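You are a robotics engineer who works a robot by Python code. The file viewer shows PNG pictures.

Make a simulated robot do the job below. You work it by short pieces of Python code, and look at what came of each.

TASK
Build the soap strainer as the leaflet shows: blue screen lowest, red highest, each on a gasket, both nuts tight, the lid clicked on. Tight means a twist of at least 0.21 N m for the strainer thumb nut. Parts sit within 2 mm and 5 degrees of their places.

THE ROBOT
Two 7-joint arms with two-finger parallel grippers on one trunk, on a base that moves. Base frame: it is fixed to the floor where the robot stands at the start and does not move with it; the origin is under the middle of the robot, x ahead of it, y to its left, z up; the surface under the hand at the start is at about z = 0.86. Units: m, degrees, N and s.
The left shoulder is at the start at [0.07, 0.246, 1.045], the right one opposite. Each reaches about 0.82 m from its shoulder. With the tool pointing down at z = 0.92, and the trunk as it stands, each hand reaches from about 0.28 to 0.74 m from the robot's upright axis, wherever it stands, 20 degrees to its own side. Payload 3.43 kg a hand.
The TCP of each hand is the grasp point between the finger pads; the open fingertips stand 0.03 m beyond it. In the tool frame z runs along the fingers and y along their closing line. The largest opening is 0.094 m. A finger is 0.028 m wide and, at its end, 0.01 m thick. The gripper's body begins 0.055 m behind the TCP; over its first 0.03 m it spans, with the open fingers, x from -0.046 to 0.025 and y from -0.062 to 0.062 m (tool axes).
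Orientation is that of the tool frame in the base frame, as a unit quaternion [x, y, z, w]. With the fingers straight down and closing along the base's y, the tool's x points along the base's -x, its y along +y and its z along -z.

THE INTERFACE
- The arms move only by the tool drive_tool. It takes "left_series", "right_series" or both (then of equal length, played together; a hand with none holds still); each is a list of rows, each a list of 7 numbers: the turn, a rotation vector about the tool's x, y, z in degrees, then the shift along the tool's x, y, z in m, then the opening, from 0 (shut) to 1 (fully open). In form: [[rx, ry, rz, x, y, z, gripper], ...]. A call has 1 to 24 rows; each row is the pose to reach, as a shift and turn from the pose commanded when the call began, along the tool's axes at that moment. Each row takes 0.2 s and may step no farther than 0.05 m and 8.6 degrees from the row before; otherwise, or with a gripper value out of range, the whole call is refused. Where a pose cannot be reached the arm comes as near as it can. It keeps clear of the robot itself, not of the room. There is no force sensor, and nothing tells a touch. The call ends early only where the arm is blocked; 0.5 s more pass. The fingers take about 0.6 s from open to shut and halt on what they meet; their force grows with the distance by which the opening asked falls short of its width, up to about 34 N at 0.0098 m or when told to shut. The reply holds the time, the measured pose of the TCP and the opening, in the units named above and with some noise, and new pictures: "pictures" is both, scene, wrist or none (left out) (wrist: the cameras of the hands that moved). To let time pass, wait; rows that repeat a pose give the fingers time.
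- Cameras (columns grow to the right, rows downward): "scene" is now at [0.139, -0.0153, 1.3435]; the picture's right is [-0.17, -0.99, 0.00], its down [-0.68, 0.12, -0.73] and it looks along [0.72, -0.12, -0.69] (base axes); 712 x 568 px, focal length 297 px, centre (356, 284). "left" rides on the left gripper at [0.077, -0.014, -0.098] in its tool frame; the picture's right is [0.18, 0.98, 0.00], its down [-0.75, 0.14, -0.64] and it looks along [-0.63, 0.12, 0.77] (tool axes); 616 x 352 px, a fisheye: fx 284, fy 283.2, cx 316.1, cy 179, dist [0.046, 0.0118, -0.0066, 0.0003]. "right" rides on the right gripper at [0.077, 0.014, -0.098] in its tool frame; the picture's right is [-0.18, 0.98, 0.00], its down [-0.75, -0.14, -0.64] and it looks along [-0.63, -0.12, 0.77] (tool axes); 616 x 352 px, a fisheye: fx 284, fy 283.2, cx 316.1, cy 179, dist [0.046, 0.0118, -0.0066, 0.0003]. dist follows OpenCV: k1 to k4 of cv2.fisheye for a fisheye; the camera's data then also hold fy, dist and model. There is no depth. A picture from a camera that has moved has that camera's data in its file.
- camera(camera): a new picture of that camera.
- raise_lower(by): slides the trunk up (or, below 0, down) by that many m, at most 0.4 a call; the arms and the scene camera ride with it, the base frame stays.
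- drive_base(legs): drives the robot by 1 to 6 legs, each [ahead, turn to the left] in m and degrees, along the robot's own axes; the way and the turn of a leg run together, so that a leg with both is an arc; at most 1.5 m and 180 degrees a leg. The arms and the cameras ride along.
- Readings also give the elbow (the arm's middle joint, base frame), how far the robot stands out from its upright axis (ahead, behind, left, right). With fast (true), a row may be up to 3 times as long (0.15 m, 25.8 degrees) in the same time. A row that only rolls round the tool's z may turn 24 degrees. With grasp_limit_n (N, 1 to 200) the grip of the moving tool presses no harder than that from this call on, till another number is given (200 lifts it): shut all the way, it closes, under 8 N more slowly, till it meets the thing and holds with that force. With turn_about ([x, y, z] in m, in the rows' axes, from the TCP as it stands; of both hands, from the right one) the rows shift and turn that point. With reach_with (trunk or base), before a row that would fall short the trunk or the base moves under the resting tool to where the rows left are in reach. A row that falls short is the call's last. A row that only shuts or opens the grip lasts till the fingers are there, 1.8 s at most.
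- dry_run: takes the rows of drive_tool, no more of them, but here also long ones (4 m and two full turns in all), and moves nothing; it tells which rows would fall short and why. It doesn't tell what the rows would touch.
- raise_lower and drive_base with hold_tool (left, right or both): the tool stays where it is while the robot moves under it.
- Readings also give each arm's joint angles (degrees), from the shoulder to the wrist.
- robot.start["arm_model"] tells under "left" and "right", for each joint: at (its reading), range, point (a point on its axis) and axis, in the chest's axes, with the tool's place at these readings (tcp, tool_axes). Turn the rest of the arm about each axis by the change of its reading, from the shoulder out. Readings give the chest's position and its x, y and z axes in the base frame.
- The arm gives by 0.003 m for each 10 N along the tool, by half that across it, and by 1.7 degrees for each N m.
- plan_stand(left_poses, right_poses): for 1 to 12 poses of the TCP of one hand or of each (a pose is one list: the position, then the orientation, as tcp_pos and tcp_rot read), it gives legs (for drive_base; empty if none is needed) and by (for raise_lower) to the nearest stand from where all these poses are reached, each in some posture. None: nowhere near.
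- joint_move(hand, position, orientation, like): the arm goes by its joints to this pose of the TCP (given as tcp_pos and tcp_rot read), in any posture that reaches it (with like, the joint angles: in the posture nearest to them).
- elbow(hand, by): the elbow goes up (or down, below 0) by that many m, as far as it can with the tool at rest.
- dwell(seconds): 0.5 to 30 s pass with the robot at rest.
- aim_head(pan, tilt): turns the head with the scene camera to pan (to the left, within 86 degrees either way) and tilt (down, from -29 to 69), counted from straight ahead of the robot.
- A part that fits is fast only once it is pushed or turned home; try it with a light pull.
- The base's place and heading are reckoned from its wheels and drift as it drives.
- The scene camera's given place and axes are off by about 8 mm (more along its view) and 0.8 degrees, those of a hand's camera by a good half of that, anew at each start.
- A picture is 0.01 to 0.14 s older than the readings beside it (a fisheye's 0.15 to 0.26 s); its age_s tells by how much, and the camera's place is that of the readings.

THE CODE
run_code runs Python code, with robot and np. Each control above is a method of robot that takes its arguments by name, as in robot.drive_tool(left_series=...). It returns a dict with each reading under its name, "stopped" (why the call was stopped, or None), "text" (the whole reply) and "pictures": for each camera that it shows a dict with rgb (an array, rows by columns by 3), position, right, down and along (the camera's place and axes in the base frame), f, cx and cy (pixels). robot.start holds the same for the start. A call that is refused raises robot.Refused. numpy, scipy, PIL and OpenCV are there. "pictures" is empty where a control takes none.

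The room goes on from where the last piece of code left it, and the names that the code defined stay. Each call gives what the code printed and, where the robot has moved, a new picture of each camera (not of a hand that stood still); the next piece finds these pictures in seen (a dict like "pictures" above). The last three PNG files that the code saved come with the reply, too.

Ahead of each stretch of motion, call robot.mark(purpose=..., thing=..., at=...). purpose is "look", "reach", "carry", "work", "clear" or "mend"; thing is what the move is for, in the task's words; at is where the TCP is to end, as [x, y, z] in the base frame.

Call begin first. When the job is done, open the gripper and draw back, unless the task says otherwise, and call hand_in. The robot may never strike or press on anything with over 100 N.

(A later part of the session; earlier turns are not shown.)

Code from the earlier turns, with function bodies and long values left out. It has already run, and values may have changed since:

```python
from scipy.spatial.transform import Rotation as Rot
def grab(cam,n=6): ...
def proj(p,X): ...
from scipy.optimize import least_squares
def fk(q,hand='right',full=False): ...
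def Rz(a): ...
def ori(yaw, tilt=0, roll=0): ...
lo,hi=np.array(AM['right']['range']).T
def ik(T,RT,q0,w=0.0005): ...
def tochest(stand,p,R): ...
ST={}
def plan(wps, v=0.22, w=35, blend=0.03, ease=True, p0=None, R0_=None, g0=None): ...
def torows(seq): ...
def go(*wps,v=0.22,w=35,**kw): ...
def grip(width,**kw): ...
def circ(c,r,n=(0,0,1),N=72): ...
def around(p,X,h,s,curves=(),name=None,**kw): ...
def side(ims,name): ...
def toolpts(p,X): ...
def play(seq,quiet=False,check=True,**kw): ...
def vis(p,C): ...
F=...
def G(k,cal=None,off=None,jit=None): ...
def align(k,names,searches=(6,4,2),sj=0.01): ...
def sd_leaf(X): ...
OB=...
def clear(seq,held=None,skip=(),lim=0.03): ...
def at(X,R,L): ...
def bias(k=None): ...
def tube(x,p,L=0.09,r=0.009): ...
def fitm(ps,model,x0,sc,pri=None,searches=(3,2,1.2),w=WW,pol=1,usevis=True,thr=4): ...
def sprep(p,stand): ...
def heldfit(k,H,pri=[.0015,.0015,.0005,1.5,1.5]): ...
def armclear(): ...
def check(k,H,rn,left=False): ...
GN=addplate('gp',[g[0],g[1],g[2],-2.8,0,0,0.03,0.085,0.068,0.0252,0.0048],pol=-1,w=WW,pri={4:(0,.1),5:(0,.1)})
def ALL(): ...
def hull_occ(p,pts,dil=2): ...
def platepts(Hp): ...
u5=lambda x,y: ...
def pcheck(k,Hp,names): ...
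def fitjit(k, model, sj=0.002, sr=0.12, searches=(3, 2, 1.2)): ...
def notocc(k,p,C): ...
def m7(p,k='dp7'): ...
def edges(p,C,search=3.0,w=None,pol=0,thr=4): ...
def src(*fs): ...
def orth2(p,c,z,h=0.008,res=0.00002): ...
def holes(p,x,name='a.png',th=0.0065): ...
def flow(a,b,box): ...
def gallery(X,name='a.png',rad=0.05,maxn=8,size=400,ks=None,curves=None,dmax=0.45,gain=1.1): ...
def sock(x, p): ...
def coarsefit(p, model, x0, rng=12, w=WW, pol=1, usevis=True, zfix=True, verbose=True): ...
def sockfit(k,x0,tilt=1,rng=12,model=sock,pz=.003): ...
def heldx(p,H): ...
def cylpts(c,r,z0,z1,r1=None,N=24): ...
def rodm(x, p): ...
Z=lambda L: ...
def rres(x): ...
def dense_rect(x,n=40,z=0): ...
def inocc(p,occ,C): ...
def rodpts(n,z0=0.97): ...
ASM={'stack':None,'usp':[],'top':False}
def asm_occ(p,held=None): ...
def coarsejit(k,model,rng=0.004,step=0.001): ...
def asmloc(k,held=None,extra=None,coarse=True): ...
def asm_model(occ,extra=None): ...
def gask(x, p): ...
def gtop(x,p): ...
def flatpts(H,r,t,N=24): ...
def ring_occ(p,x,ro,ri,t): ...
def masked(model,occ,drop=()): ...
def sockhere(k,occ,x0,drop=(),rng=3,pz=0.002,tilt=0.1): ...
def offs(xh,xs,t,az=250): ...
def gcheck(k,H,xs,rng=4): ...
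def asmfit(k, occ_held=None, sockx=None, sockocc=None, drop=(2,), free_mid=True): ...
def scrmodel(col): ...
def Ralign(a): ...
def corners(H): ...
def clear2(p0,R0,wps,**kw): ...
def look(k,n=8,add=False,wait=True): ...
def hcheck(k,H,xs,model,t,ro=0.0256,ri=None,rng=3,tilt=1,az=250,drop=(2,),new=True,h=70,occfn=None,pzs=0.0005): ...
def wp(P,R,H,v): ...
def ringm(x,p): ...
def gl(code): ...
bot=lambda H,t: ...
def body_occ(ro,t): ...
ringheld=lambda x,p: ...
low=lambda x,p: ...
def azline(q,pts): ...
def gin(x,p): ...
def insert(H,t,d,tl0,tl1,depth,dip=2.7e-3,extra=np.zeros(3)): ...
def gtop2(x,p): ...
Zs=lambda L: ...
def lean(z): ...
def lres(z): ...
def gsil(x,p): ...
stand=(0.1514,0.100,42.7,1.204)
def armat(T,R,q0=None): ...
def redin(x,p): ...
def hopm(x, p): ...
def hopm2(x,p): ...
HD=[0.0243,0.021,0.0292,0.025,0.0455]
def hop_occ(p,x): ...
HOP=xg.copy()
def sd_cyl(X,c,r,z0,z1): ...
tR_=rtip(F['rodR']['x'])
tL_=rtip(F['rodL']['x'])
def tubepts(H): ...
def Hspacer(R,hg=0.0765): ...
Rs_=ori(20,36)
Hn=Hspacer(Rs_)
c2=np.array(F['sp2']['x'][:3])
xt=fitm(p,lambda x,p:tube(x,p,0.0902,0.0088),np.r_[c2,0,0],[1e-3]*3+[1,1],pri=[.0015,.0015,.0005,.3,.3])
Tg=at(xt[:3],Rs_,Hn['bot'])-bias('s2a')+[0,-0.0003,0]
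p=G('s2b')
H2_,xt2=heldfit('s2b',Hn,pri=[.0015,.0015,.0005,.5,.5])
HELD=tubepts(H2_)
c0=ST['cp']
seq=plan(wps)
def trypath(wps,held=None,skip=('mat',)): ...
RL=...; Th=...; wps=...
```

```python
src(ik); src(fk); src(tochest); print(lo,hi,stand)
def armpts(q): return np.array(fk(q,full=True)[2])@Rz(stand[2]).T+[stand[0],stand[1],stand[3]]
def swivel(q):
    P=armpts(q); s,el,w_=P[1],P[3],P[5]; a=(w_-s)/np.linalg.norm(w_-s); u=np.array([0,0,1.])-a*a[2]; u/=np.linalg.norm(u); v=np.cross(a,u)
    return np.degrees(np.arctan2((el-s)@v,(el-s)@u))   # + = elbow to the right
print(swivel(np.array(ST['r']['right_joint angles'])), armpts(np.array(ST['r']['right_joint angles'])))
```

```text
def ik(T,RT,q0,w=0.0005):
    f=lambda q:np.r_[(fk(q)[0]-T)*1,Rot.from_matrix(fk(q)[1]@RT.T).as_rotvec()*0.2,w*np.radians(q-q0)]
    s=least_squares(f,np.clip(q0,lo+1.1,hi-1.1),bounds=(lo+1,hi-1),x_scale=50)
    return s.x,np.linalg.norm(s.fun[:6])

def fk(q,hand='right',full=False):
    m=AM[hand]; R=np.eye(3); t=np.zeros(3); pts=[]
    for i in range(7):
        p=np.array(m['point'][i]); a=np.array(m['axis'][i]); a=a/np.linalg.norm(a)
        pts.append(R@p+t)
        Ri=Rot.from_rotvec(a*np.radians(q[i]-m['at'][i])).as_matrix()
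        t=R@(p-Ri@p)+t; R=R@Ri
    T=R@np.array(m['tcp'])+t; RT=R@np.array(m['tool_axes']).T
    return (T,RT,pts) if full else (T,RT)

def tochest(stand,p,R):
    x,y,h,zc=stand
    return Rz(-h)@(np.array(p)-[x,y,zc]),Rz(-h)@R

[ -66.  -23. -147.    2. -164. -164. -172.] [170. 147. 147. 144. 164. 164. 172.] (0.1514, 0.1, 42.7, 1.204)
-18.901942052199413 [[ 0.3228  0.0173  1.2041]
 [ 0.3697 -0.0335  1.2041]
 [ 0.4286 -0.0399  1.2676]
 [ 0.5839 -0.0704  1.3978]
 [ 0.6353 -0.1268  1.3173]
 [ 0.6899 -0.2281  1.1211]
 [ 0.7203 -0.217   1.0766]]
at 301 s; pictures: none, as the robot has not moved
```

```python
def iksw(T,R,sw,q0):
    Tc,Rc=tochest(stand,T,R)
    def f(q):
        a,b=fk(q); return np.r_[a-Tc,Rot.from_matrix(b@Rc.T).as_rotvec()*0.2,np.radians(swivel(q)-sw)*0.02]
    s=least_squares(f,np.clip(q0,lo+1.1,hi-1.1),bounds=(lo+1,hi-1),x_scale=50); return s.x,np.linalg.norm(s.fun)
def family(T,R,sws=(-30,-15,0,15,30,45,60),q0=None):
    q=np.array(ST['r']['right_joint angles']) if q0 is None else q0
    for sw in sws:
        q,er=iksw(T,R,sw,q); P=armpts(q); X=np.r_[np.linspace(P[1],P[3],30),np.linspace(P[3],P[4],10),np.linspace(P[4],P[5],30)]
        print(sw,q.round(0),round(er,4),'elbow',P[3].round(3),'leaf',round(sd_leaf(X).min()*1000))
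RL=ori(10,36); Th=at(tL_+[0,0,0.011],RL,H2_['bot'])
for nm,T,R in(('up',ST['cp']+[0,0,0.065],Rs_),('mid',np.array([0.80,-0.03,1.15]),ori(16,36)),('hover',Th,RL),('end',Th-[0,0,0.117],RL),('nut1',np.array([0.577,-0.134,0.905]),ori(70,0)),('gp',np.array([0.703,-0.2745,0.90]),ori(87,0))):
    print(nm); family(T,R)
```

```text
up
-30 [ 143.   19.  -73.  117.  110.  -61. -102.] 0.0 elbow [ 0.572 -0.009  1.412] leaf 276
-15 [ 157.   23.  -72.  117.   97.  -47. -106.] 0.0 elbow [ 0.542 -0.061  1.437] leaf 292
0 [ 169.   26.  -71.  117.   83.  -35. -106.] 0.0008 elbow [ 0.515 -0.108  1.445] leaf 297
15 [ 169.   26.  -71.  117.   83.  -35. -106.] 0.0061 elbow [ 0.515 -0.108  1.445] leaf 297
30 [ 169.   26.  -71.  117.   83.  -35. -106.] 0.0113 elbow [ 0.515 -0.108  1.445] leaf 297
45 [ 169.   26.  -71.  117.   83.  -35. -106.] 0.0165 elbow [ 0.515 -0.108  1.445] leaf 297
60 [ 169.   26.  -71.  117.   83.  -35. -106.] 0.0218 elbow [ 0.515 -0.108  1.445] leaf 297
mid
-30 [155. -14. -61. 126.  89. -49. -66.] 0.0 elbow [0.437 0.092 1.458] leaf 238
-15 [167.  -7. -53. 126.  71. -35. -62.] 0.0 elbow [0.424 0.03  1.483] leaf 238
0 [169.  -5. -52. 126.  67. -33. -60.] 0.0043 elbow [0.422 0.018 1.486] leaf 238
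15 [169.  -5. -52. 126.  67. -33. -60.] 0.0095 elbow [0.423 0.017 1.486] leaf 238
30 [169.  -5. -52. 126.  67. -33. -60.] 0.0147 elbow [0.423 0.017 1.486] leaf 238
45 [169.  -5. -52. 126.  67. -33. -60.] 0.02 elbow [0.423 0.016 1.486] leaf 238
60 [169.  -5. -52. 126.  67. -33. -60.] 0.0252 elbow [0.424 0.016 1.486] leaf 238
hover
-30 [ 149.   -8.  -13.   83.  163.   42. -157.] 0.0057 elbow [0.474 0.109 1.435] leaf 235
-15 [ 149.   -8.  -13.   83.  163.   41. -157.] 0.0005 elbow [0.475 0.108 1.436] leaf 236
0 [ 150.    2.   -3.   83.  141.   44. -145.] 0.0 elbow [0.501 0.074 1.441] leaf 236
15 [ 150.   12.    8.   83.  119.   51. -136.] 0.0 elbow [0.532 0.038 1.435] leaf 236
30 [ 147.   23.   19.   83.   99.   60. -131.] 0.0 elbow [0.564 0.007 1.417] leaf 236
45 [ 142.   32.   32.   83.   82.   71. -131.] 0.0 elbow [ 0.594 -0.017  1.389] leaf 236
60 [ 134.   40.   48.   83.   66.   82. -134.] 0.0 elbow [ 0.62  -0.034  1.352] leaf 234
end
-30 [ 138.   -9.  -13.   88.  163.   24. -144.] 0.0053 elbow [0.5   0.138 1.4  ] leaf 134
-15 [ 139.   -9.  -13.   88.  163.   24. -144.] 0.0001 elbow [0.5   0.137 1.4  ] leaf 134
0 [ 140.    2.   -3.   88.  130.   29. -123.] 0.0 elbow [0.532 0.099 1.407] leaf 134
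15 [ 139.   13.    8.   88.  106.   38. -114.] 0.0 elbow [0.564 0.06  1.4  ] leaf 134
30 [ 137.   24.   18.   88.   87.   49. -112.] 0.0 elbow [0.594 0.024 1.38 ] leaf 134
45 [ 131.   34.   31.   88.   72.   61. -115.] 0.0 elbow [ 0.62  -0.006  1.35 ] leaf 134
60 [ 123.   43.   47.   88.   57.   73. -120.] 0.0 elbow [ 0.641 -0.03   1.309] leaf 134
nut1
-30 [ 138.   17.  -57.  143.   98.  -31. -164.] 0.0022 elbow [0.585 0.018 1.393] leaf 199
-15 [ 151.   25.  -60.  143.   84.  -16. -165.] 0.0022 elbow [ 0.566 -0.048  1.418] leaf 219
0 [166.  31. -64. 143.   5.  -4. -99.] 0.0022 elbow [ 0.539 -0.114  1.427] leaf 227
15 [169.  33. -66. 143. -39.  -5. -55.] 0.0048 elbow [ 0.532 -0.128  1.426] leaf 227
30 [169.  33. -66. 143. -42.  -5. -53.] 0.0097 elbow [ 0.533 -0.128  1.426] leaf 226
45 [169.  33. -65. 143. -44.  -5. -51.] 0.0149 elbow [ 0.533 -0.128  1.426] leaf 226
60 [169.  33. -65. 143. -46.  -5. -48.] 0.02 elbow [ 0.533 -0.128  1.426] leaf 225
gp
-30 [ 135.   38.  -67.  105.   64.  -43. -150.] 0.0 elbow [ 0.62  -0.074  1.346] leaf 258
-15 [ 151.   43.  -69.  105.   39.  -34. -137.] 0.0 elbow [ 0.593 -0.122  1.368] leaf 281
0 [ 168.   47.  -73.  105.    8.  -31. -115.] 0.0 elbow [ 0.56  -0.171  1.376] leaf 294
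15 [ 169.   47.  -73.  105.    5.  -31. -113.] 0.0048 elbow [ 0.557 -0.175  1.376] leaf 294
30 [ 169.   47.  -73.  105.    5.  -31. -112.] 0.01 elbow [ 0.558 -0.175  1.375] leaf 294
45 [ 169.   47.  -73.  105.    4.  -31. -112.] 0.0153 elbow [ 0.558 -0.175  1.375] leaf 294
60 [ 169.   47.  -73.  105.    4.  -31. -112.] 0.0205 elbow [ 0.558 -0.175  1.375] leaf 294
at 301 s; pictures: none, as the robot has not moved
```

```python
for yw in (35,45,55):
    RR=ori(yw,36)
    Th=at(tR_+[0,0,0.011],RR,H2_['bot'])-np.array([1.4,-2.5,1.5])*1e-3
    Te=Th-[0,0,0.117]
    print('--',yw)
    wps=[(c0+[0,0,0.065],None,None,0.10),((0.835,-0.03,1.15),ori(yw-10,34),None),(Th+[-0.003,-0.03,0.008],RR,None),(Th+[0,0,0.004],RR,None,0.1),(Th,RR,None,0.05),(Te,RR)]
    trypath(wps,HELD,skip=('mat','mid','rsp'))
q=sprep(grab('left',12),ST['stand'])
print(q['position'],proj(q,tL_),proj(q,tR_))
side([around(q,(tL_+tR_)/2,60,7,[circ(tL_,0.003),circ(tR_,0.003)],gain=1.2)],'a.png')
```

```text
-- 35
rows 18 clearances mm [(1, 'rodR', 'fingers', 17), (2, 'rodR', 'held', 17), (11, 'stack', 'fingers', 17), (12, 'lamp', 'wrist', 12), (18, 'neck', 'fingers', 16), (20, 'lid', 'held', 0), (22, 'sp3', 'fingers', 0), (26, 'stack', 'held', 16)]
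every row is in reach
-- 45
rows 18 clearances mm [(1, 'rodR', 'fingers', 17), (2, 'rodR', 'held', 17), (10, 'lamp', 'wrist', 12), (11, 'stack', 'fingers', 17), (18, 'neck', 'fingers', 17), (20, 'lid', 'held', 0), (22, 'sp3', 'fingers', 0), (26, 'stack', 'held', 17)]
every row is in reach
-- 55
rows 18 clearances mm [(1, 'rodR', 'fingers', 16), (2, 'rodR', 'held', 16), (8, 'lamp', 'wrist', 12), (13, 'stack', 'fingers', 16), (19, 'neck', 'fingers', 16), (20, 'lid', 'held', 0), (22, 'sp3', 'fingers', 0), (26, 'stack', 'held', 16)]
every row is in reach
[0.4049 0.5317 1.4566] [34.9213 83.9278] [-6.9815 38.3549]
at 301 s; pictures: scene, a.png
```

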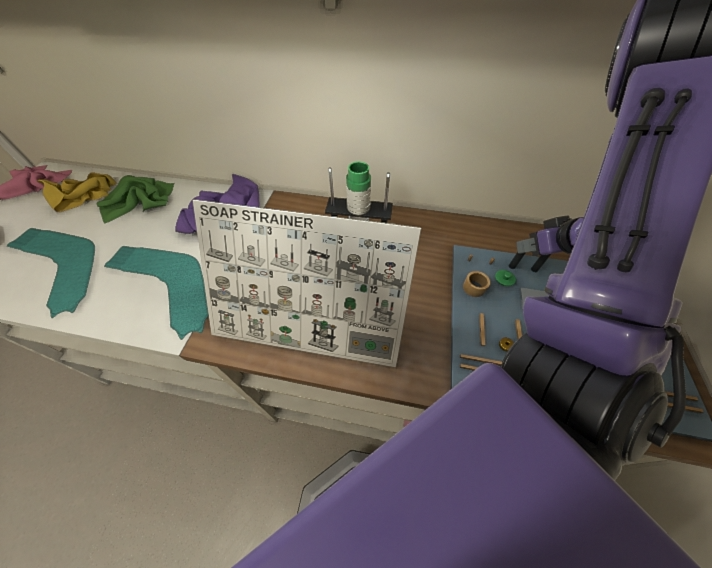

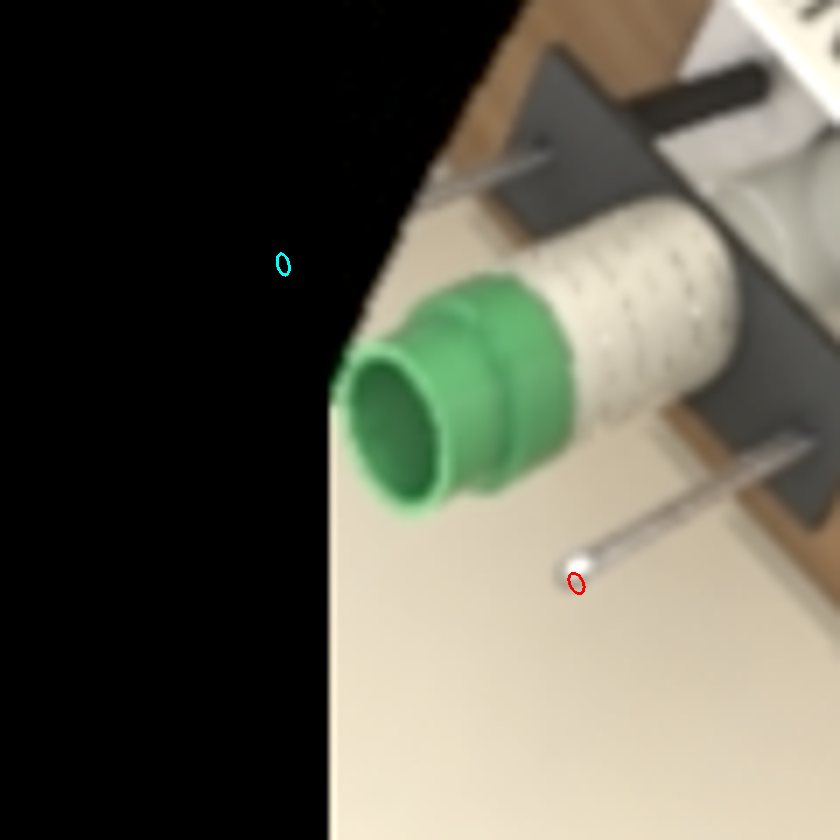

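```python
RR=ori(42,36)
Th=at(tR_+[0,0,0.010],RR,H2_['bot'])-np.array([1.2,-2.5,1.5])*1e-3
wps=[(c0+[0,0,0.065],None,None,0.10),((0.83,-0.03,1.15),ori(35,36),None),(Th+[-0.003,-0.03,0.003],RR,None),(Th,RR,None,0.08)]
seq=trypath(wps,HELD)
robot.mark(purpose='carry',thing='upper spacer',at=list(Th-[0,0,0.117]))
play(seq); armclear()
p=look('s2c')
def hop_extra(p):
    occ=hull_occ(p,toolpts(p,HELD),3) if HELD is not None else np.zeros((352,616),bool)
    return [(C,m&vis(p,C)&~inocc(p,occ,C)&(((C-p['position'])@p['along'])>0.01),o) for C,m,o in hopm(np.r_[HOP[:3],0,0,HD],p)]
p,m=asmloc('s2c',HELD,hop_extra)
H2b,xt=heldfit('s2c',H2_,pri=[.0015,.0015,.0005,.5,.5])
check('s2c',H2b,'rodR')
```

```text
rows 16 clearances mm [(13, 'rodR', 'held', 15), (15, 'lamp', 'wrist', 13), (20, 'lid', 'held', 0), (22, 'sp3', 'fingers', 0)]
every row is in reach
t 304.6 stopped None tcp [0.8597 0.1522 1.1848] err mm [ 0.8 -2.   2.3] deg [-0.1   0.1  -0.52] open 0.0163 q [148.4, -15.1, -47.0, 102.0, 87.4, -59.4, -55.0] elbow [0.4578, 0.121, 1.4348] chest z 1.2044
forearm axis to leaflet mm 242 to lamp 77 q6 -59.4
s2c tcp [0.8594 0.1531 1.1846] vs cmd mm [ 0.5 -1.1  2.1] [ 0.02  0.04 -0.51]
coarse jit mm [ 0. -2.  0.]
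jit [ 0.0002 -0.001  -0.0004 -0.1164 -0.0013 -0.0002] sd [0.0004 0.0004 0.0004 0.1223 0.1205 0.1343] [(0, 0), (0, 0), (0, 0), (1, 0.02), (21, 0.29), (22, 0.1), (30, 0.3), (61, 0.2), (13, 0.31), (8, 0.2), (4, 0.1), (16, 0.21)]
true-cmd mm [ 0.7 -2.1  1.7]
fit [ 0.8699  0.1609  1.087  -0.3726 -0.254 ] sd [0.0002 0.0002 0.0002 0.363  0.2844] n 64 med 0.1 inl 1.0
{'bot': array([ 0.0459, -0.0001,  0.0866]), 'ax': array([-0.5804,  0.0002, -0.8143])} shift mm [-0.08 -0.02  0.27]
model offset mm [-0.29  0.28  9.99]
hand tube -0.4 17.8 rod -1.1 4.6 diff mm 0.7 [ 0.5801 -0.8146  0.    ]
scene tube -2.0 16.8 rod -1.4 8.6 diff mm -0.6 [ 0.0205 -0.9998  0.    ]
at 305 s; pictures: scene, right, a.png, b.png
```

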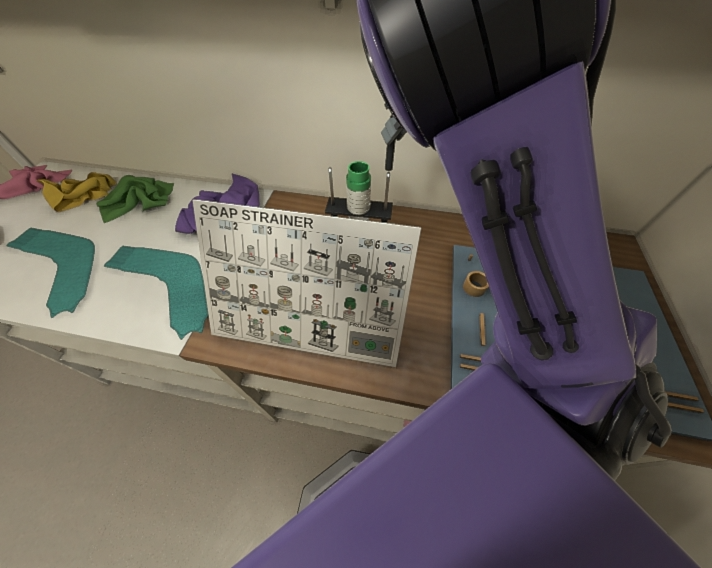

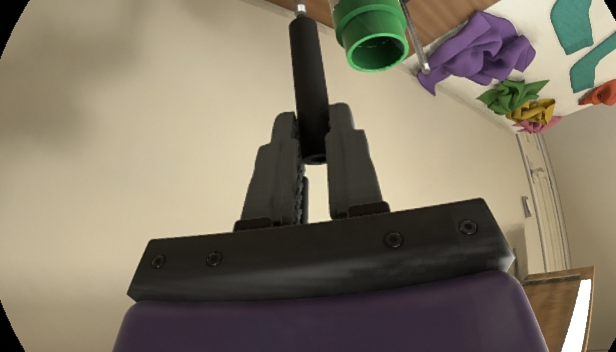

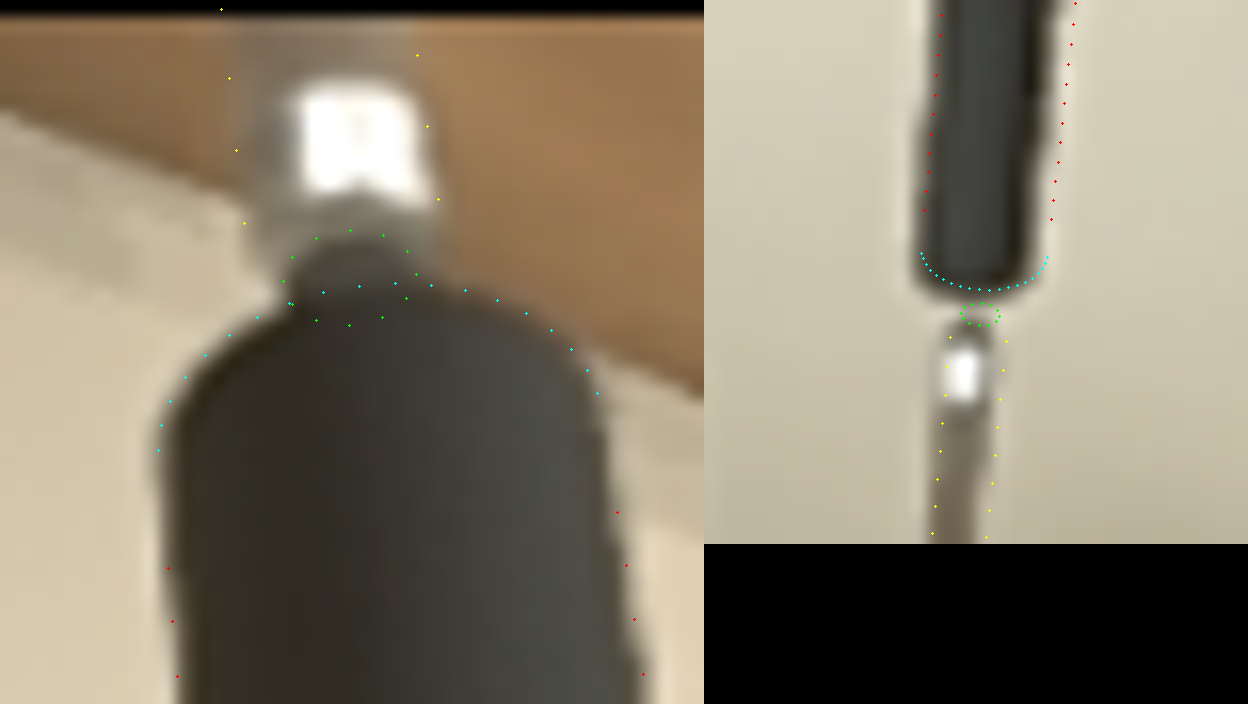

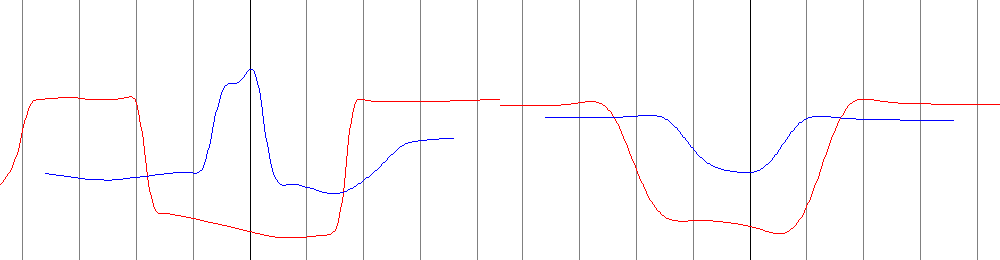

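```python
c1=ST['cp'].copy()
go((c1+[0.0001,-0.0004,-0.007],None,None,0.03),(c1+[0.0001,-0.0004,-0.024],None,None,0.025))
p=look('s2d')
p,m=asmloc('s2d',HELD,hop_extra)
H2c,xt=heldfit('s2d',H2b,pri=[.0015,.0015,.003,.5,.5])
print((xt[:3]-tR_)*1000)
side([around(p,tR_+[0,0,0.02],70,6,[c[m] for c,m in tube(xt,p,0.0902,0.0088)],gain=1.2)],'a.png')
```

```text
t 306.9 stopped None tcp [0.8593 0.1506 1.1608] err mm [ 0.3 -3.2  2.3] deg [-0.1   0.1  -0.52] open 0.0163 q [146.8, -14.3, -45.9, 103.8, 90.0, -56.7, -59.6] elbow [0.4655, 0.1206, 1.4339] chest z 1.2053
s2d tcp [0.8597 0.1516 1.1605] vs cmd mm [ 0.7 -2.1  2.1] [ 0.02  0.01 -0.61]
coarse jit mm [-1. -2.  1.]
jit [-0.0003 -0.0011 -0.0001  0.0489  0.0819 -0.0259] sd [0.0003 0.0003 0.0002 0.0628 0.113  0.1317] [(17, 0.1), (0, 0), (0, 0), (7, 0.42), (19, 0.29), (22, 0.19), (30, 0.3), (61, 0.2), (15, 0.1), (8, 0.24), (25, 0.61), (16, 0.11)]
true-cmd mm [ 0.4 -3.2  1.9]
fit [ 0.8697  0.1596  1.0633 -0.308  -0.3678] sd [0.0002 0.0002 0.0003 0.3816 0.2965] n 65 med 0.1 inl 1.0
{'bot': array([ 0.0459, -0.0001,  0.0867]), 'ax': array([-0.5799,  0.0005, -0.8147])} shift mm [-0.04 -0.03  0.06]
[ -0.5559  -1.0564 -13.7903]
at 307 s; pictures: scene, right, a.png
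```

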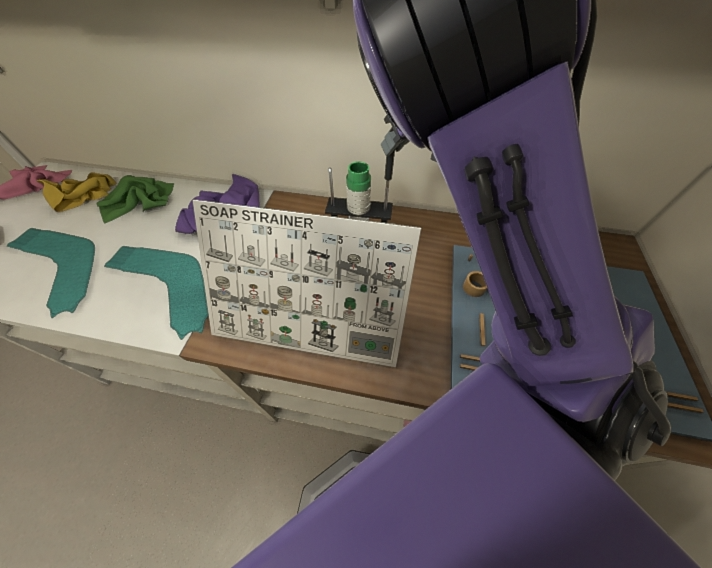

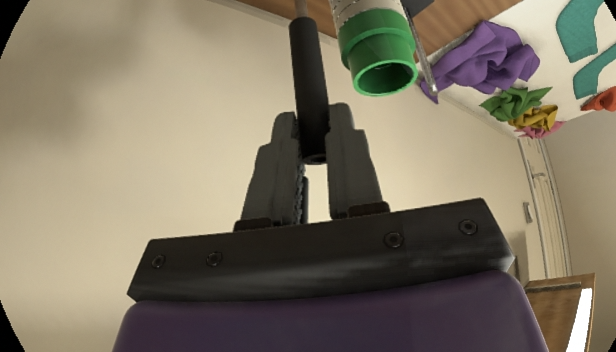

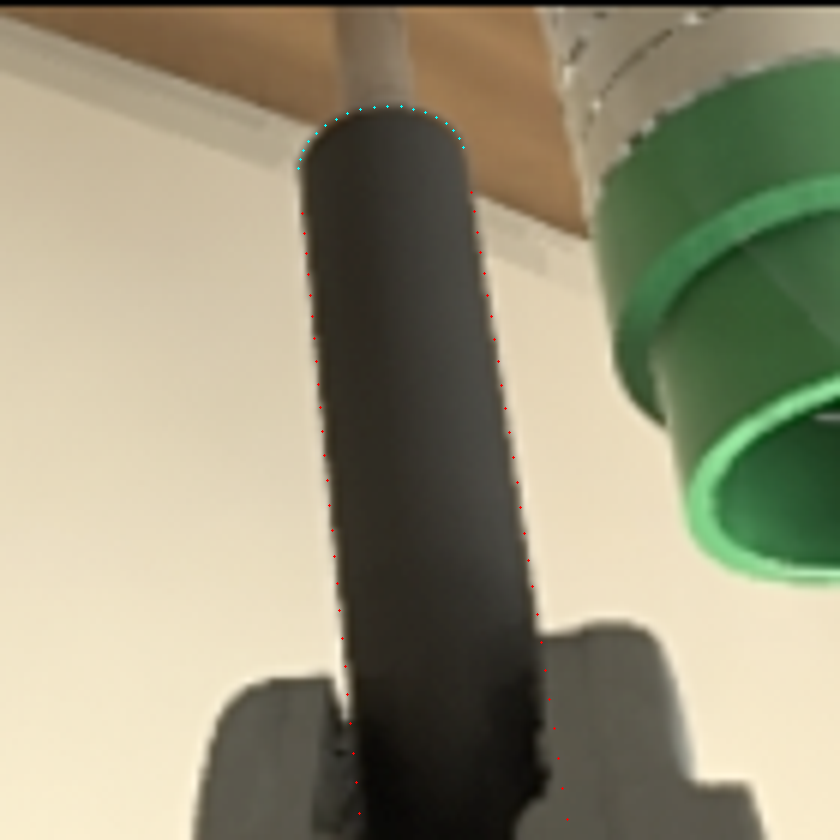

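```python
c1=ST['cp'].copy()
dz=0.9712-xt[2]
go((c1+[0.0004,0.0006,-0.02],None,None,0.06),(c1+[0.0007,0.0009,dz+0.012],None,None,0.08),(c1+[0.0007,0.0009,dz],None,None,0.04))
p=look('s2e')
p,m=asmloc('s2e',HELD,hop_extra)
H2d,xt=heldfit('s2e',H2c,pri=[.0015,.0015,.003,.5,.5])
print((xt[:3]-np.r_[tR_[:2],0.970])*1000)
side([p['rgb'] if False else around(p,np.r_[tR_[:2],1.02],100,4,[c[m] for c,m in tube(xt,p,0.0902,0.0088)],gain=1.2)],'a.png')
```

```text
t 309.5 stopped None tcp [0.8598 0.152  1.0692] err mm [ 0.1 -2.7  2.8] deg [ 0.1  -0.1  -0.48] open 0.0163 q [140.6, -8.3, -39.3, 107.2, 99.8, -45.5, -78.2] elbow [0.5058, 0.1203, 1.4134] chest z 1.2054
s2e tcp [0.8601 0.1521 1.0694] vs cmd mm [ 0.4 -2.6  3. ] [ 0.13 -0.14 -0.62]
coarse jit mm [ 0.  0. -1.]
jit [-0.0006 -0.0003 -0.0013 -0.0048  0.1816  0.0336] sd [0.0002 0.0002 0.0001 0.0575 0.0784 0.1001] [(70, 0.11), (5, 0.02), (15, 0.8), (0, 0), (26, 0.21), (12, 0.97), (0, 0), (18, 0.15), (8, 0.12), (5, 0.14), (17, 0.45), (8, 0.21)]
true-cmd mm [-0.2 -2.9  1.7]
fit [ 0.8694  0.1606  0.9711 -0.307  -0.3875] sd [0.0003 0.0003 0.0003 0.3994 0.3309] n 43 med 0.12 inl 0.86
{'bot': array([ 0.0463, -0.0001,  0.0862]), 'ax': array([-0.5811, -0.0001, -0.8138])} shift mm [ 0.39  0.04 -0.45]
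[-0.8541 -0.0911  1.1356]
at 310 s; pictures: scene, right, a.png
```

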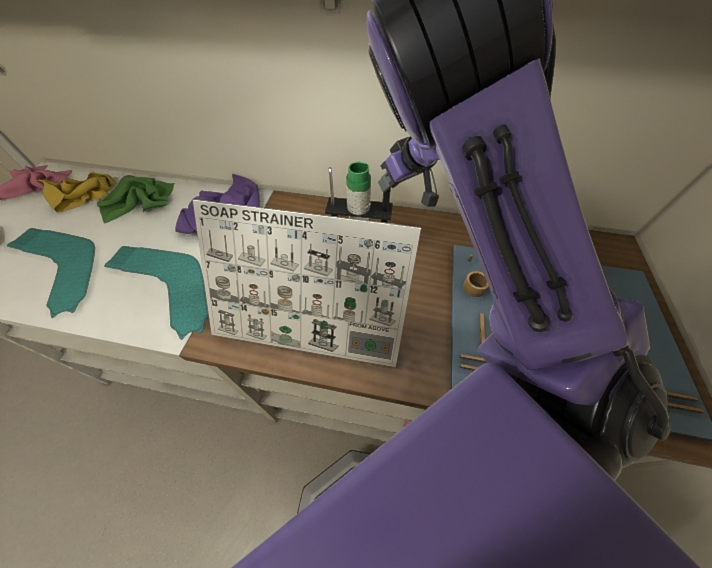

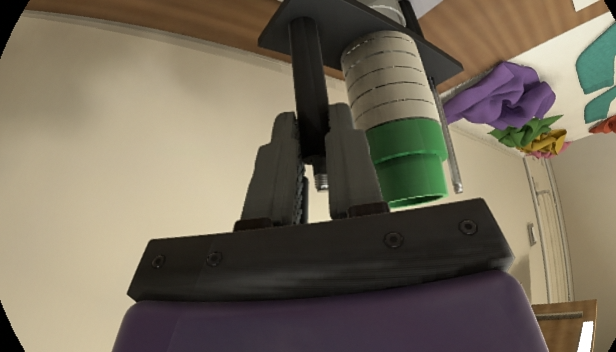

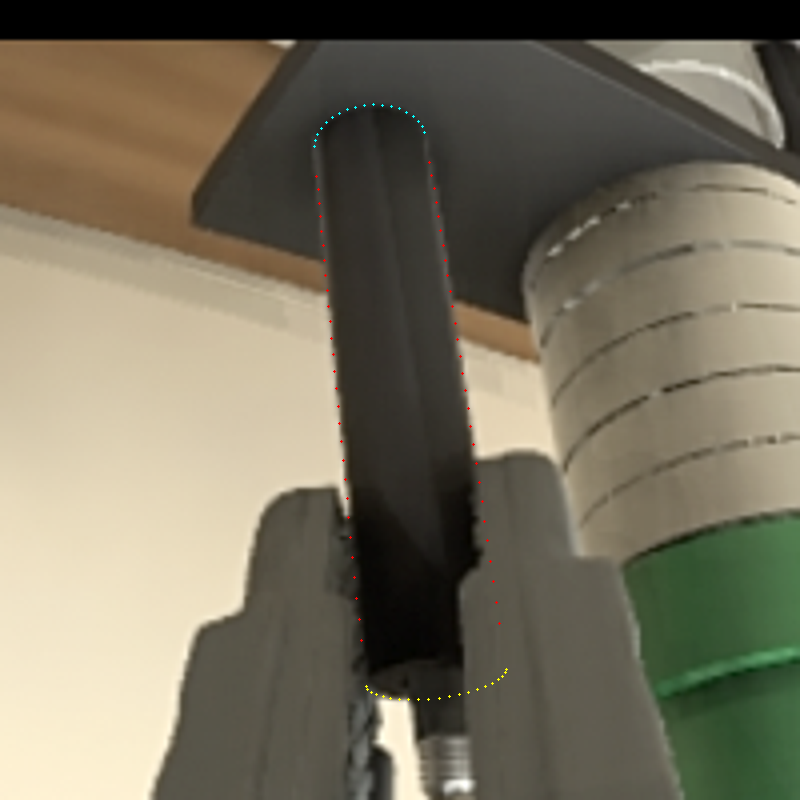

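```python
robot.mark(purpose='clear',thing='upper spacer',at=list(ST['p']-ST['R'][:,2]*0.045))
grip(0.027); HELD=None
OB['uspR']=lambda X:sd_cyl(X,tR_,0.009,0.97,1.0605)
ASM['usp'].append('rodR')
c3=np.array(F['sp3']['x'][:3]); c0=ST['cp'].copy(); Rc=ST['cR']
Tg3=at(c3,Rs_,Hn['bot'])-np.array([-0.0012,-0.0026,0.0003]); Tp3=Tg3-Rs_[:,2]*0.036
out=[(c0-Rc[:,2]*0.04,Rc),((0.80,0.03,1.09),ori(35,36)),(Tp3-Rs_[:,2]*0.035+[0,0.02,0.012],Rs_),(Tp3,Rs_),(Tg3,Rs_),(Tg3+[0,0,0.065],Rs_)]
for yw in (10,16,22):
  RL=ori(yw,36); Th=at(tL_+[0,0,0.010],RL,H2_['bot'])-np.array([1.0,-2.5,2])*1e-3
  for nm,mid in (('A',[((0.83,-0.03,1.14),ori(30,30)),((0.815,0.10,1.17),ori(30,26)),((0.812,0.19,1.18),ori(30,26)),((0.825,0.292,1.186),ori(yw,32))]),
                 ('B',[((0.83,-0.03,1.14),ori(20,30)),((0.815,0.10,1.16),ori(yw,26)),((0.812,0.19,1.165),ori(yw,24)),((0.82,0.292,1.17),ori(yw,26))]),
                 ('C',[((0.85,-0.03,1.16),ori(20,36)),((0.86,0.10,1.19),ori(yw,36)),((0.86,0.19,1.192),ori(yw,36)),((0.86,0.26,1.192),ori(yw,36))])):
    w_=out+mid+[(Th,RL),(Th-[0,0,0.05],RL),(Th-[0,0,0.117],RL)]
    print(yw,nm,robot.dry_run(right_series=torows([(np.array(a,float),b,0.2) for a,b in w_]))['text'][:150])
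```

```text
t 310.9 stopped None tcp [0.8603 0.1517 1.0675] err mm [ 0.6 -3.   1.1] deg [-0.    0.06  0.03] open 0.0271 q [140.6, -8.1, -39.2, 107.1, 99.7, -45.7, -78.7] elbow [0.5057, 0.118, 1.4156] chest z 1.2053
10 A right hand would fall short: row 10 (row 10: the arm would meet the robot's body; short by 0.092 m and 19.0 degrees; another posture of the arm reache
10 B right hand would fall short: row 8 (row 8: the arm would meet the robot's body; short by 0.055 m and 5.0 degrees; another posture of the arm reaches t
10 C right hand would fall short: row 8 (row 8: the arm would meet the robot's body; short by 0.035 m and 3.0 degrees; another posture of the arm reaches t
16 A right hand would fall short: row 10 (row 10: the arm would meet the robot's body; short by 0.081 m and 12.0 degrees; another posture of the arm reache
16 B right hand would fall short: row 8 (row 8: the arm would meet the robot's body; short by 0.042 m and 2.0 degrees; another posture of the arm reaches t
16 C right hand would fall short: row 9 (row 9: the arm would meet the robot's body; short by 0.046 m and 0.0 degrees; another posture of the arm reaches t
22 A right hand would fall short: row 10 (row 10: the arm would meet the robot's body; short by 0.034 m and 3.0 degrees; another posture of the arm reaches
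22 B every row is in reach
22 C right hand would fall short: row 11 (row 11: the arm would meet the robot's body; short by 0.012 m and 0.0 degrees; another posture of the arm reaches
at 311 s; pictures: scene, right
```

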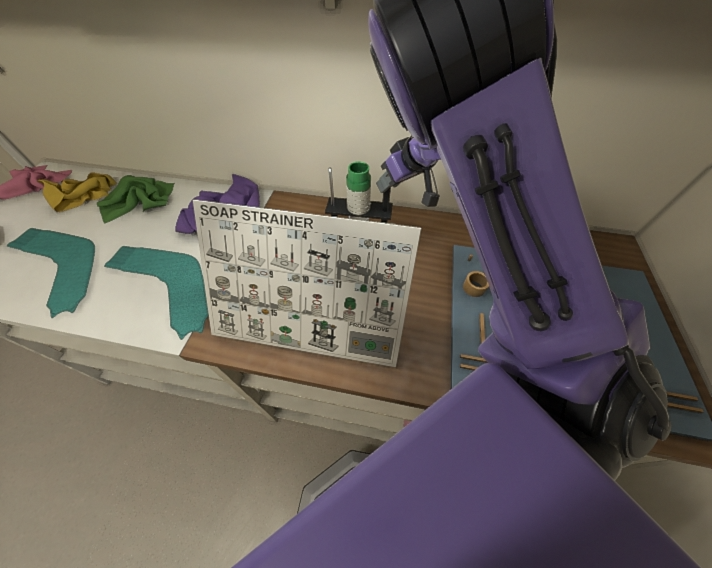

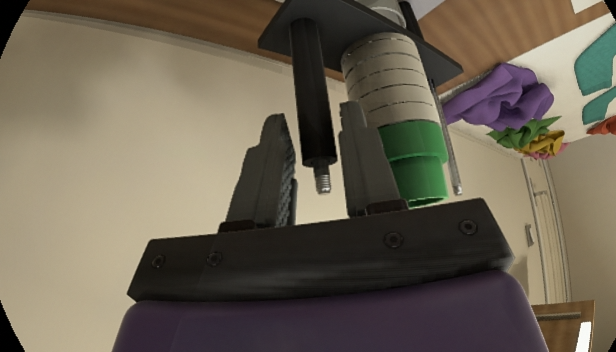

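```python
Tq=Tp3-Rs_[:,2]*0.04+[0,0.02,0.02]
rng_=np.random.default_rng(0)
sols=[]
for sw in (30,45,60,75,90):
    for it in range(14):
        q0=rng_.uniform(lo+10,hi-10)
        q,er=iksw(Tq,Rs_,sw,q0)
        if er<2e-4 and not any(np.abs(q-s).max()<2 for _,s in sols): sols.append((sw,q))
for sw,q in sols: print(sw,q.round(0),armpts(q)[3].round(3))
print(ST['r']['right_joint angles'])
```

```text
[140.6, -8.1, -39.2, 107.1, 99.7, -45.7, -78.7]
at 311 s; pictures: none, as the robot has not moved
```

```python
def qpose(q):
    T,R=fk(q); return Rz(stand[2])@T+[stand[0],stand[1],stand[3]],Rz(stand[2])@R
def jpath(qa,qb,held=None,n=16,skip=('mat',),o=None):
    seq=[qpose(qa+(qb-qa)*s)+(ST['g'] if o is None else o/0.094,) for s in np.linspace(0,1,n)]
    sv=(ST['cp'],ST['cR']); ST['cp'],ST['cR']=seq[0][:2]
    try: clear(seq[1:],held=held,skip=skip,lim=0.05)
    finally: ST['cp'],ST['cR']=sv
    return seq
qa,er=iksw(Tg3+[0,0,0.065],Rs_,-15,np.array([157,23,-72,117,97,-47,-106.])); print(qa.round(0),er)
for Tb,Rb in (((0.80,0.08,1.17),ori(20,36)),((0.80,0.16,1.175),ori(12,36)),((0.80,0.28,1.18),ori(10,36))):
  for sw in (0,15):
    qb,er=iksw(np.array(Tb),Rb,sw,np.array([150,2,-3,90,-20,-45,20.])); print(Tb,sw,qb.round(0),round(er,4))
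    s=jpath(qa,qb,held=tubepts(H2_),skip=('mat','sp3')); print('   ',[tuple(x[0].round(2).tolist()) for x in s[::3]])
```

```text
[ 159.   29.  -79.  111.   92.  -52. -104.] 3.8199501530717476e-11
(0.8, 0.08, 1.17) 0 [169. -12. -37. 122.  58. -31. -39.] 0.0059
rows 15 clearances mm []
    [(0.79, -0.24, 1.03), (0.82, -0.17, 1.07), (0.83, -0.1, 1.1), (0.83, -0.03, 1.13), (0.82, 0.03, 1.15), (0.8, 0.08, 1.17)]
(0.8, 0.08, 1.17) 15 [169. -11. -37. 122.  57. -31. -39.] 0.0111
rows 15 clearances mm []
    [(0.79, -0.24, 1.03), (0.82, -0.17, 1.07), (0.83, -0.1, 1.1), (0.83, -0.03, 1.13), (0.82, 0.03, 1.15), (0.8, 0.08, 1.17)]
(0.8, 0.16, 1.175) 0 [169.  -9. -21. 115.  14. -26.  16.] 0.0046
rows 15 clearances mm [(39, 'uspR', 'held', 14), (42, 'rodR', 'held', 14)]
    [(0.79, -0.24, 1.03), (0.82, -0.15, 1.06), (0.83, -0.07, 1.09), (0.83, 0.01, 1.12), (0.82, 0.08, 1.15), (0.8, 0.16, 1.17)]
(0.8, 0.16, 1.175) 15 [169.  -8. -20. 115.  12. -26.  17.] 0.0097
rows 15 clearances mm [(39, 'uspR', 'held', 14), (41, 'rodR', 'held', 14)]
    [(0.79, -0.24, 1.03), (0.82, -0.15, 1.06), (0.83, -0.07, 1.09), (0.83, 0.01, 1.12), (0.82, 0.08, 1.15), (0.8, 0.16, 1.17)]
(0.8, 0.28, 1.18) 0 [160.   0.  -0.  98. -23. -41.  66.] 0.0
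rows 15 clearances mm [(12, 'stack', 'held', 13), (15, 'neck', 'held', 13), (25, 'uspR', 'held', 11), (27, 'rodR', 'held', 11), (30, 'rodR', 'fingers', 10), (36, 'neck', 'fingers', 11), (38, 'uspR', 'fingers', 10), (42, 'lamp', 'wrist', 12), (48, 'rodL', 'held', 14)]
    [(0.79, -0.24, 1.03), (0.82, -0.13, 1.05), (0.83, -0.03, 1.07), (0.84, 0.06, 1.1), (0.83, 0.17, 1.14), (0.8, 0.28, 1.18)]
(0.8, 0.28, 1.18) 15 [159.  12.   9.  98. -41. -49.  81.] 0.0
rows 15 clearances mm [(20, 'stack', 'held', 13), (23, 'neck', 'fingers', 12), (23, 'neck', 'held', 13), (30, 'rodR', 'fingers', 11), (32, 'uspR', 'fingers', 11), (36, 'stack', 'fingers', 11), (37, 'pegs', 'held', 2), (37, 'uspR', 'held', 11), (38, 'rodR', 'held', 11), (43, 'lid', 'held', 1), (44, 'holder', 'held', 3), (48, 'rodL', 'held', 14)]
    [(0.79, -0.24, 1.03), (0.81, -0.11, 1.03), (0.81, -0.01, 1.04), (0.81, 0.07, 1.07), (0.82, 0.17, 1.11), (0.8, 0.28, 1.18)]
at 311 s; pictures: none, as the robot has not moved
```

```python
wps=[(c0-Rc[:,2]*0.04,None,None,0.10),((0.80,0.03,1.09),ori(35,36),0.036),(Tp3-Rs_[:,2]*0.035+[0,0.02,0.012],Rs_,0.036),(Tp3,Rs_,0.036,0.12)]
seq=trypath(wps)
robot.mark(purpose='reach',thing='upper spacer',at=list(Tg3))
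play(seq); armclear()
p=look('s3a',add=True)
align('s3a',GN+['sp3','sp3b','lid'],searches=(5,3,2),sj=0.003)
print(bias('s3a'))
p=G('s3a')
xt=fitm(p,lambda x,p:tube(x,p,0.0902,0.0088),np.r_[c3,0,0],[1e-3]*3+[1,1],pri=[.0015,.0015,.0005,.3,.3])
side([around(p,c3+[0,0,0.05],100,4,[c[m] for c,m in tube(xt,p,0.0902,0.0088)],gain=1.4)],'a.png')
```

```text
rows 15 clearances mm [(2, 'uspR', 'fingers', 0), (6, 'rodR', 'fingers', 0), (9, 'stack', 'fingers', 0), (15, 'neck', 'fingers', 0), (20, 'sp3', 'fingers', 14)]
every row is in reach
t 314.4 stopped None tcp [ 0.7712 -0.2518  0.9968] err mm [-3.3 -2.1  1.4] deg [ 0.07 -0.16 -0.38] open 0.036 q [153.1, 32.7, -79.5, 113.1, 103.6, -57.0, -113.0] elbow [0.5721, -0.0908, 1.406] chest z 1.2052
forearm axis to leaflet mm 320 to lamp 208 q6 -57.0
s3a tcp [ 0.7726 -0.2515  0.9967] vs cmd mm [-1.9 -1.8  1.2] [ 0.1  -0.14 -0.18]
align s3a [ 1.  -0.7 -2.2] [('sp3', 44, 0.11), ('sp3b', 17, 0.06), ('lid', 21, 0.18)]
[-0.0009 -0.0025 -0.001 ]
fit [ 0.807  -0.2401  0.87   -0.176  -0.0191] sd [0.0003 0.0001 0.0002 0.251  0.1159] n 97 med 0.1 inl 1.0
at 315 s; pictures: scene, right, a.png
```

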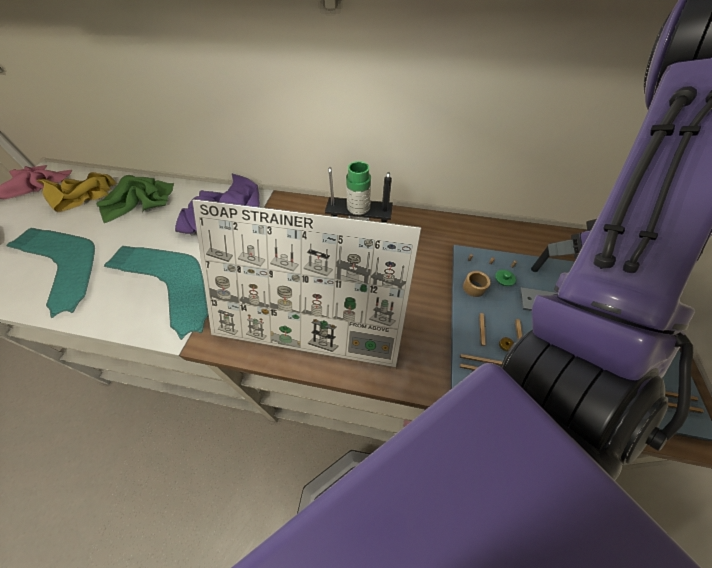

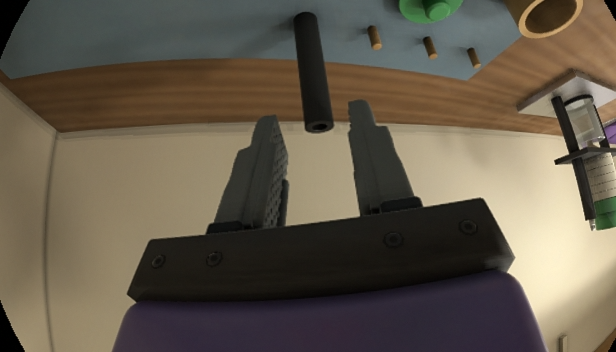

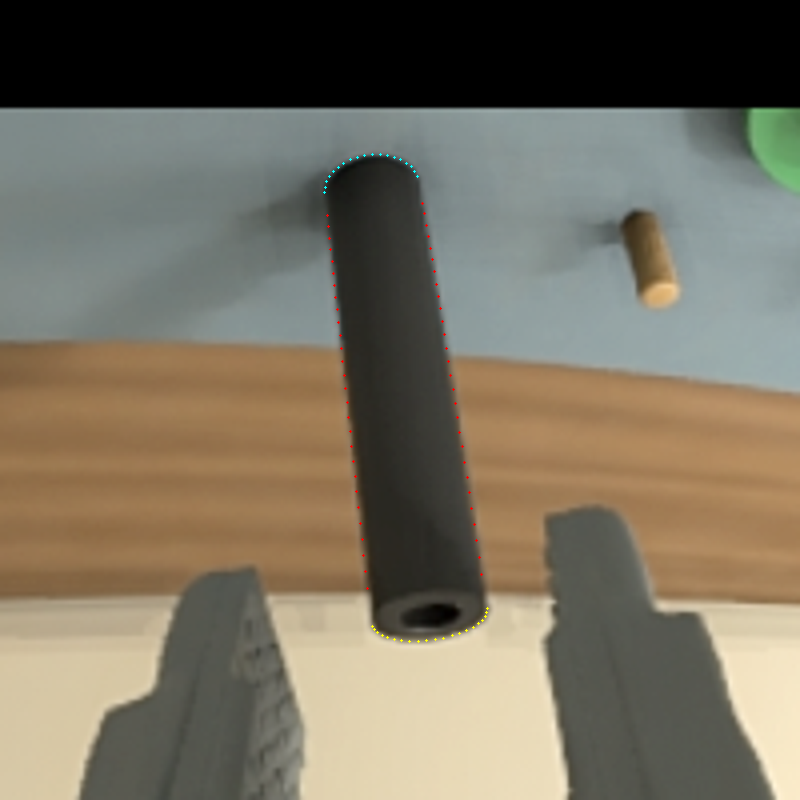

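```python
def chain(w_): return robot.dry_run(right_series=torows([(np.array(a,float),b,0.2) for a,b in w_]))['text'][:120]
sv=ST['o']; ST['o']=0.0163
for tl in (36,31,27):
  Rp=ori(20,tl); Hp=Hspacer(Rp); Tg=at(xt[:3],Rp,Hp['bot'])
  for yw in (12,18,24):
    RL=ori(yw,tl); Th=at(tL_+[0,0,0.010],RL,Hp['bot'])
    mid=[((0.82,-0.10,1.10),ori(20,tl-3)),((0.825,0.0,1.145),ori(20,25)),((0.82,0.10,1.16),ori(yw+4,23)),((0.815,0.19,1.165),ori(yw+4,23)),((0.825,0.29,1.172),ori(yw,25)),(Th,RL),(Th-[0,0,0.05],RL),(Th-[0,0,0.117],RL)]
    print(tl,yw,chain([(Tg,Rp),(Tg+[0,0,0.065],Rp)]+mid))
    clear2(Tg+[0,0,0.065],Rp,mid,held=tubepts(Hp),skip=('mat','sp3','rodL','mid','lsp'),lim=0.022)
ST['o']=sv
```

```text
36 12 right hand would fall short: row 5, 6, 7, 8, 9, 10 (row 5: the arm would meet the robot's body; short by 0.022 m and 1.0
rows 19 clearances mm [(15, 'stack', 'fingers', 18), (19, 'neck', 'fingers', 18), (20, 'lamp', 'wrist', 12), (20, 'leaflet', 'cam', 18), (20, 'neck', 'held', 12), (21, 'stack', 'held', 12)]
36 18 every row is in reach
rows 19 clearances mm [(13, 'stack', 'fingers', 18), (17, 'neck', 'fingers', 17), (19, 'lamp', 'wrist', 13), (20, 'neck', 'held', 12), (21, 'leaflet', 'cam', 18), (21, 'stack', 'held', 12)]
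36 24 every row is in reach
rows 19 clearances mm [(10, 'stack', 'fingers', 18), (15, 'neck', 'fingers', 18), (17, 'lamp', 'wrist', 13), (18, 'neck', 'body', 18), (20, 'neck', 'held', 12), (21, 'stack', 'held', 12)]
31 12 right hand would fall short: row 5, 6, 7, 8, 9, 10 (row 5: the arm would meet the robot's body; short by 0.022 m and 1.0
rows 19 clearances mm [(15, 'stack', 'fingers', 18), (16, 'neck', 'held', 13), (16, 'stack', 'held', 12), (17, 'lamp', 'wrist', 14), (19, 'neck', 'fingers', 18)]
31 18 every row is in reach
rows 19 clearances mm [(13, 'stack', 'fingers', 18), (16, 'lamp', 'wrist', 14), (16, 'neck', 'held', 12), (16, 'stack', 'held', 12), (17, 'neck', 'fingers', 18)]
31 24 every row is in reach
rows 19 clearances mm [(11, 'stack', 'fingers', 18), (15, 'lamp', 'wrist', 13), (15, 'neck', 'fingers', 18), (16, 'neck', 'held', 13), (16, 'stack', 'held', 12), (20, 'neck', 'body', 18)]
27 12 right hand would fall short: row 5, 6, 7, 8, 9, 10 (row 5: the arm would meet the robot's body; short by 0.023 m and 1.0
rows 19 clearances mm [(11, 'lamp', 'wrist', 14), (12, 'neck', 'held', 12), (12, 'stack', 'held', 12), (15, 'stack', 'fingers', 18), (19, 'neck', 'fingers', 17)]
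27 18 every row is in reach
rows 19 clearances mm [(10, 'lamp', 'wrist', 14), (12, 'neck', 'held', 12), (12, 'stack', 'held', 12), (13, 'stack', 'fingers', 18), (17, 'neck', 'fingers', 18)]
27 24 every row is in reach
rows 19 clearances mm [(10, 'lamp', 'wrist', 14), (11, 'stack', 'fingers', 18), (13, 'neck', 'held', 12), (13, 'stack', 'held', 12), (15, 'neck', 'fingers', 18)]
at 315 s; pictures: scene
```

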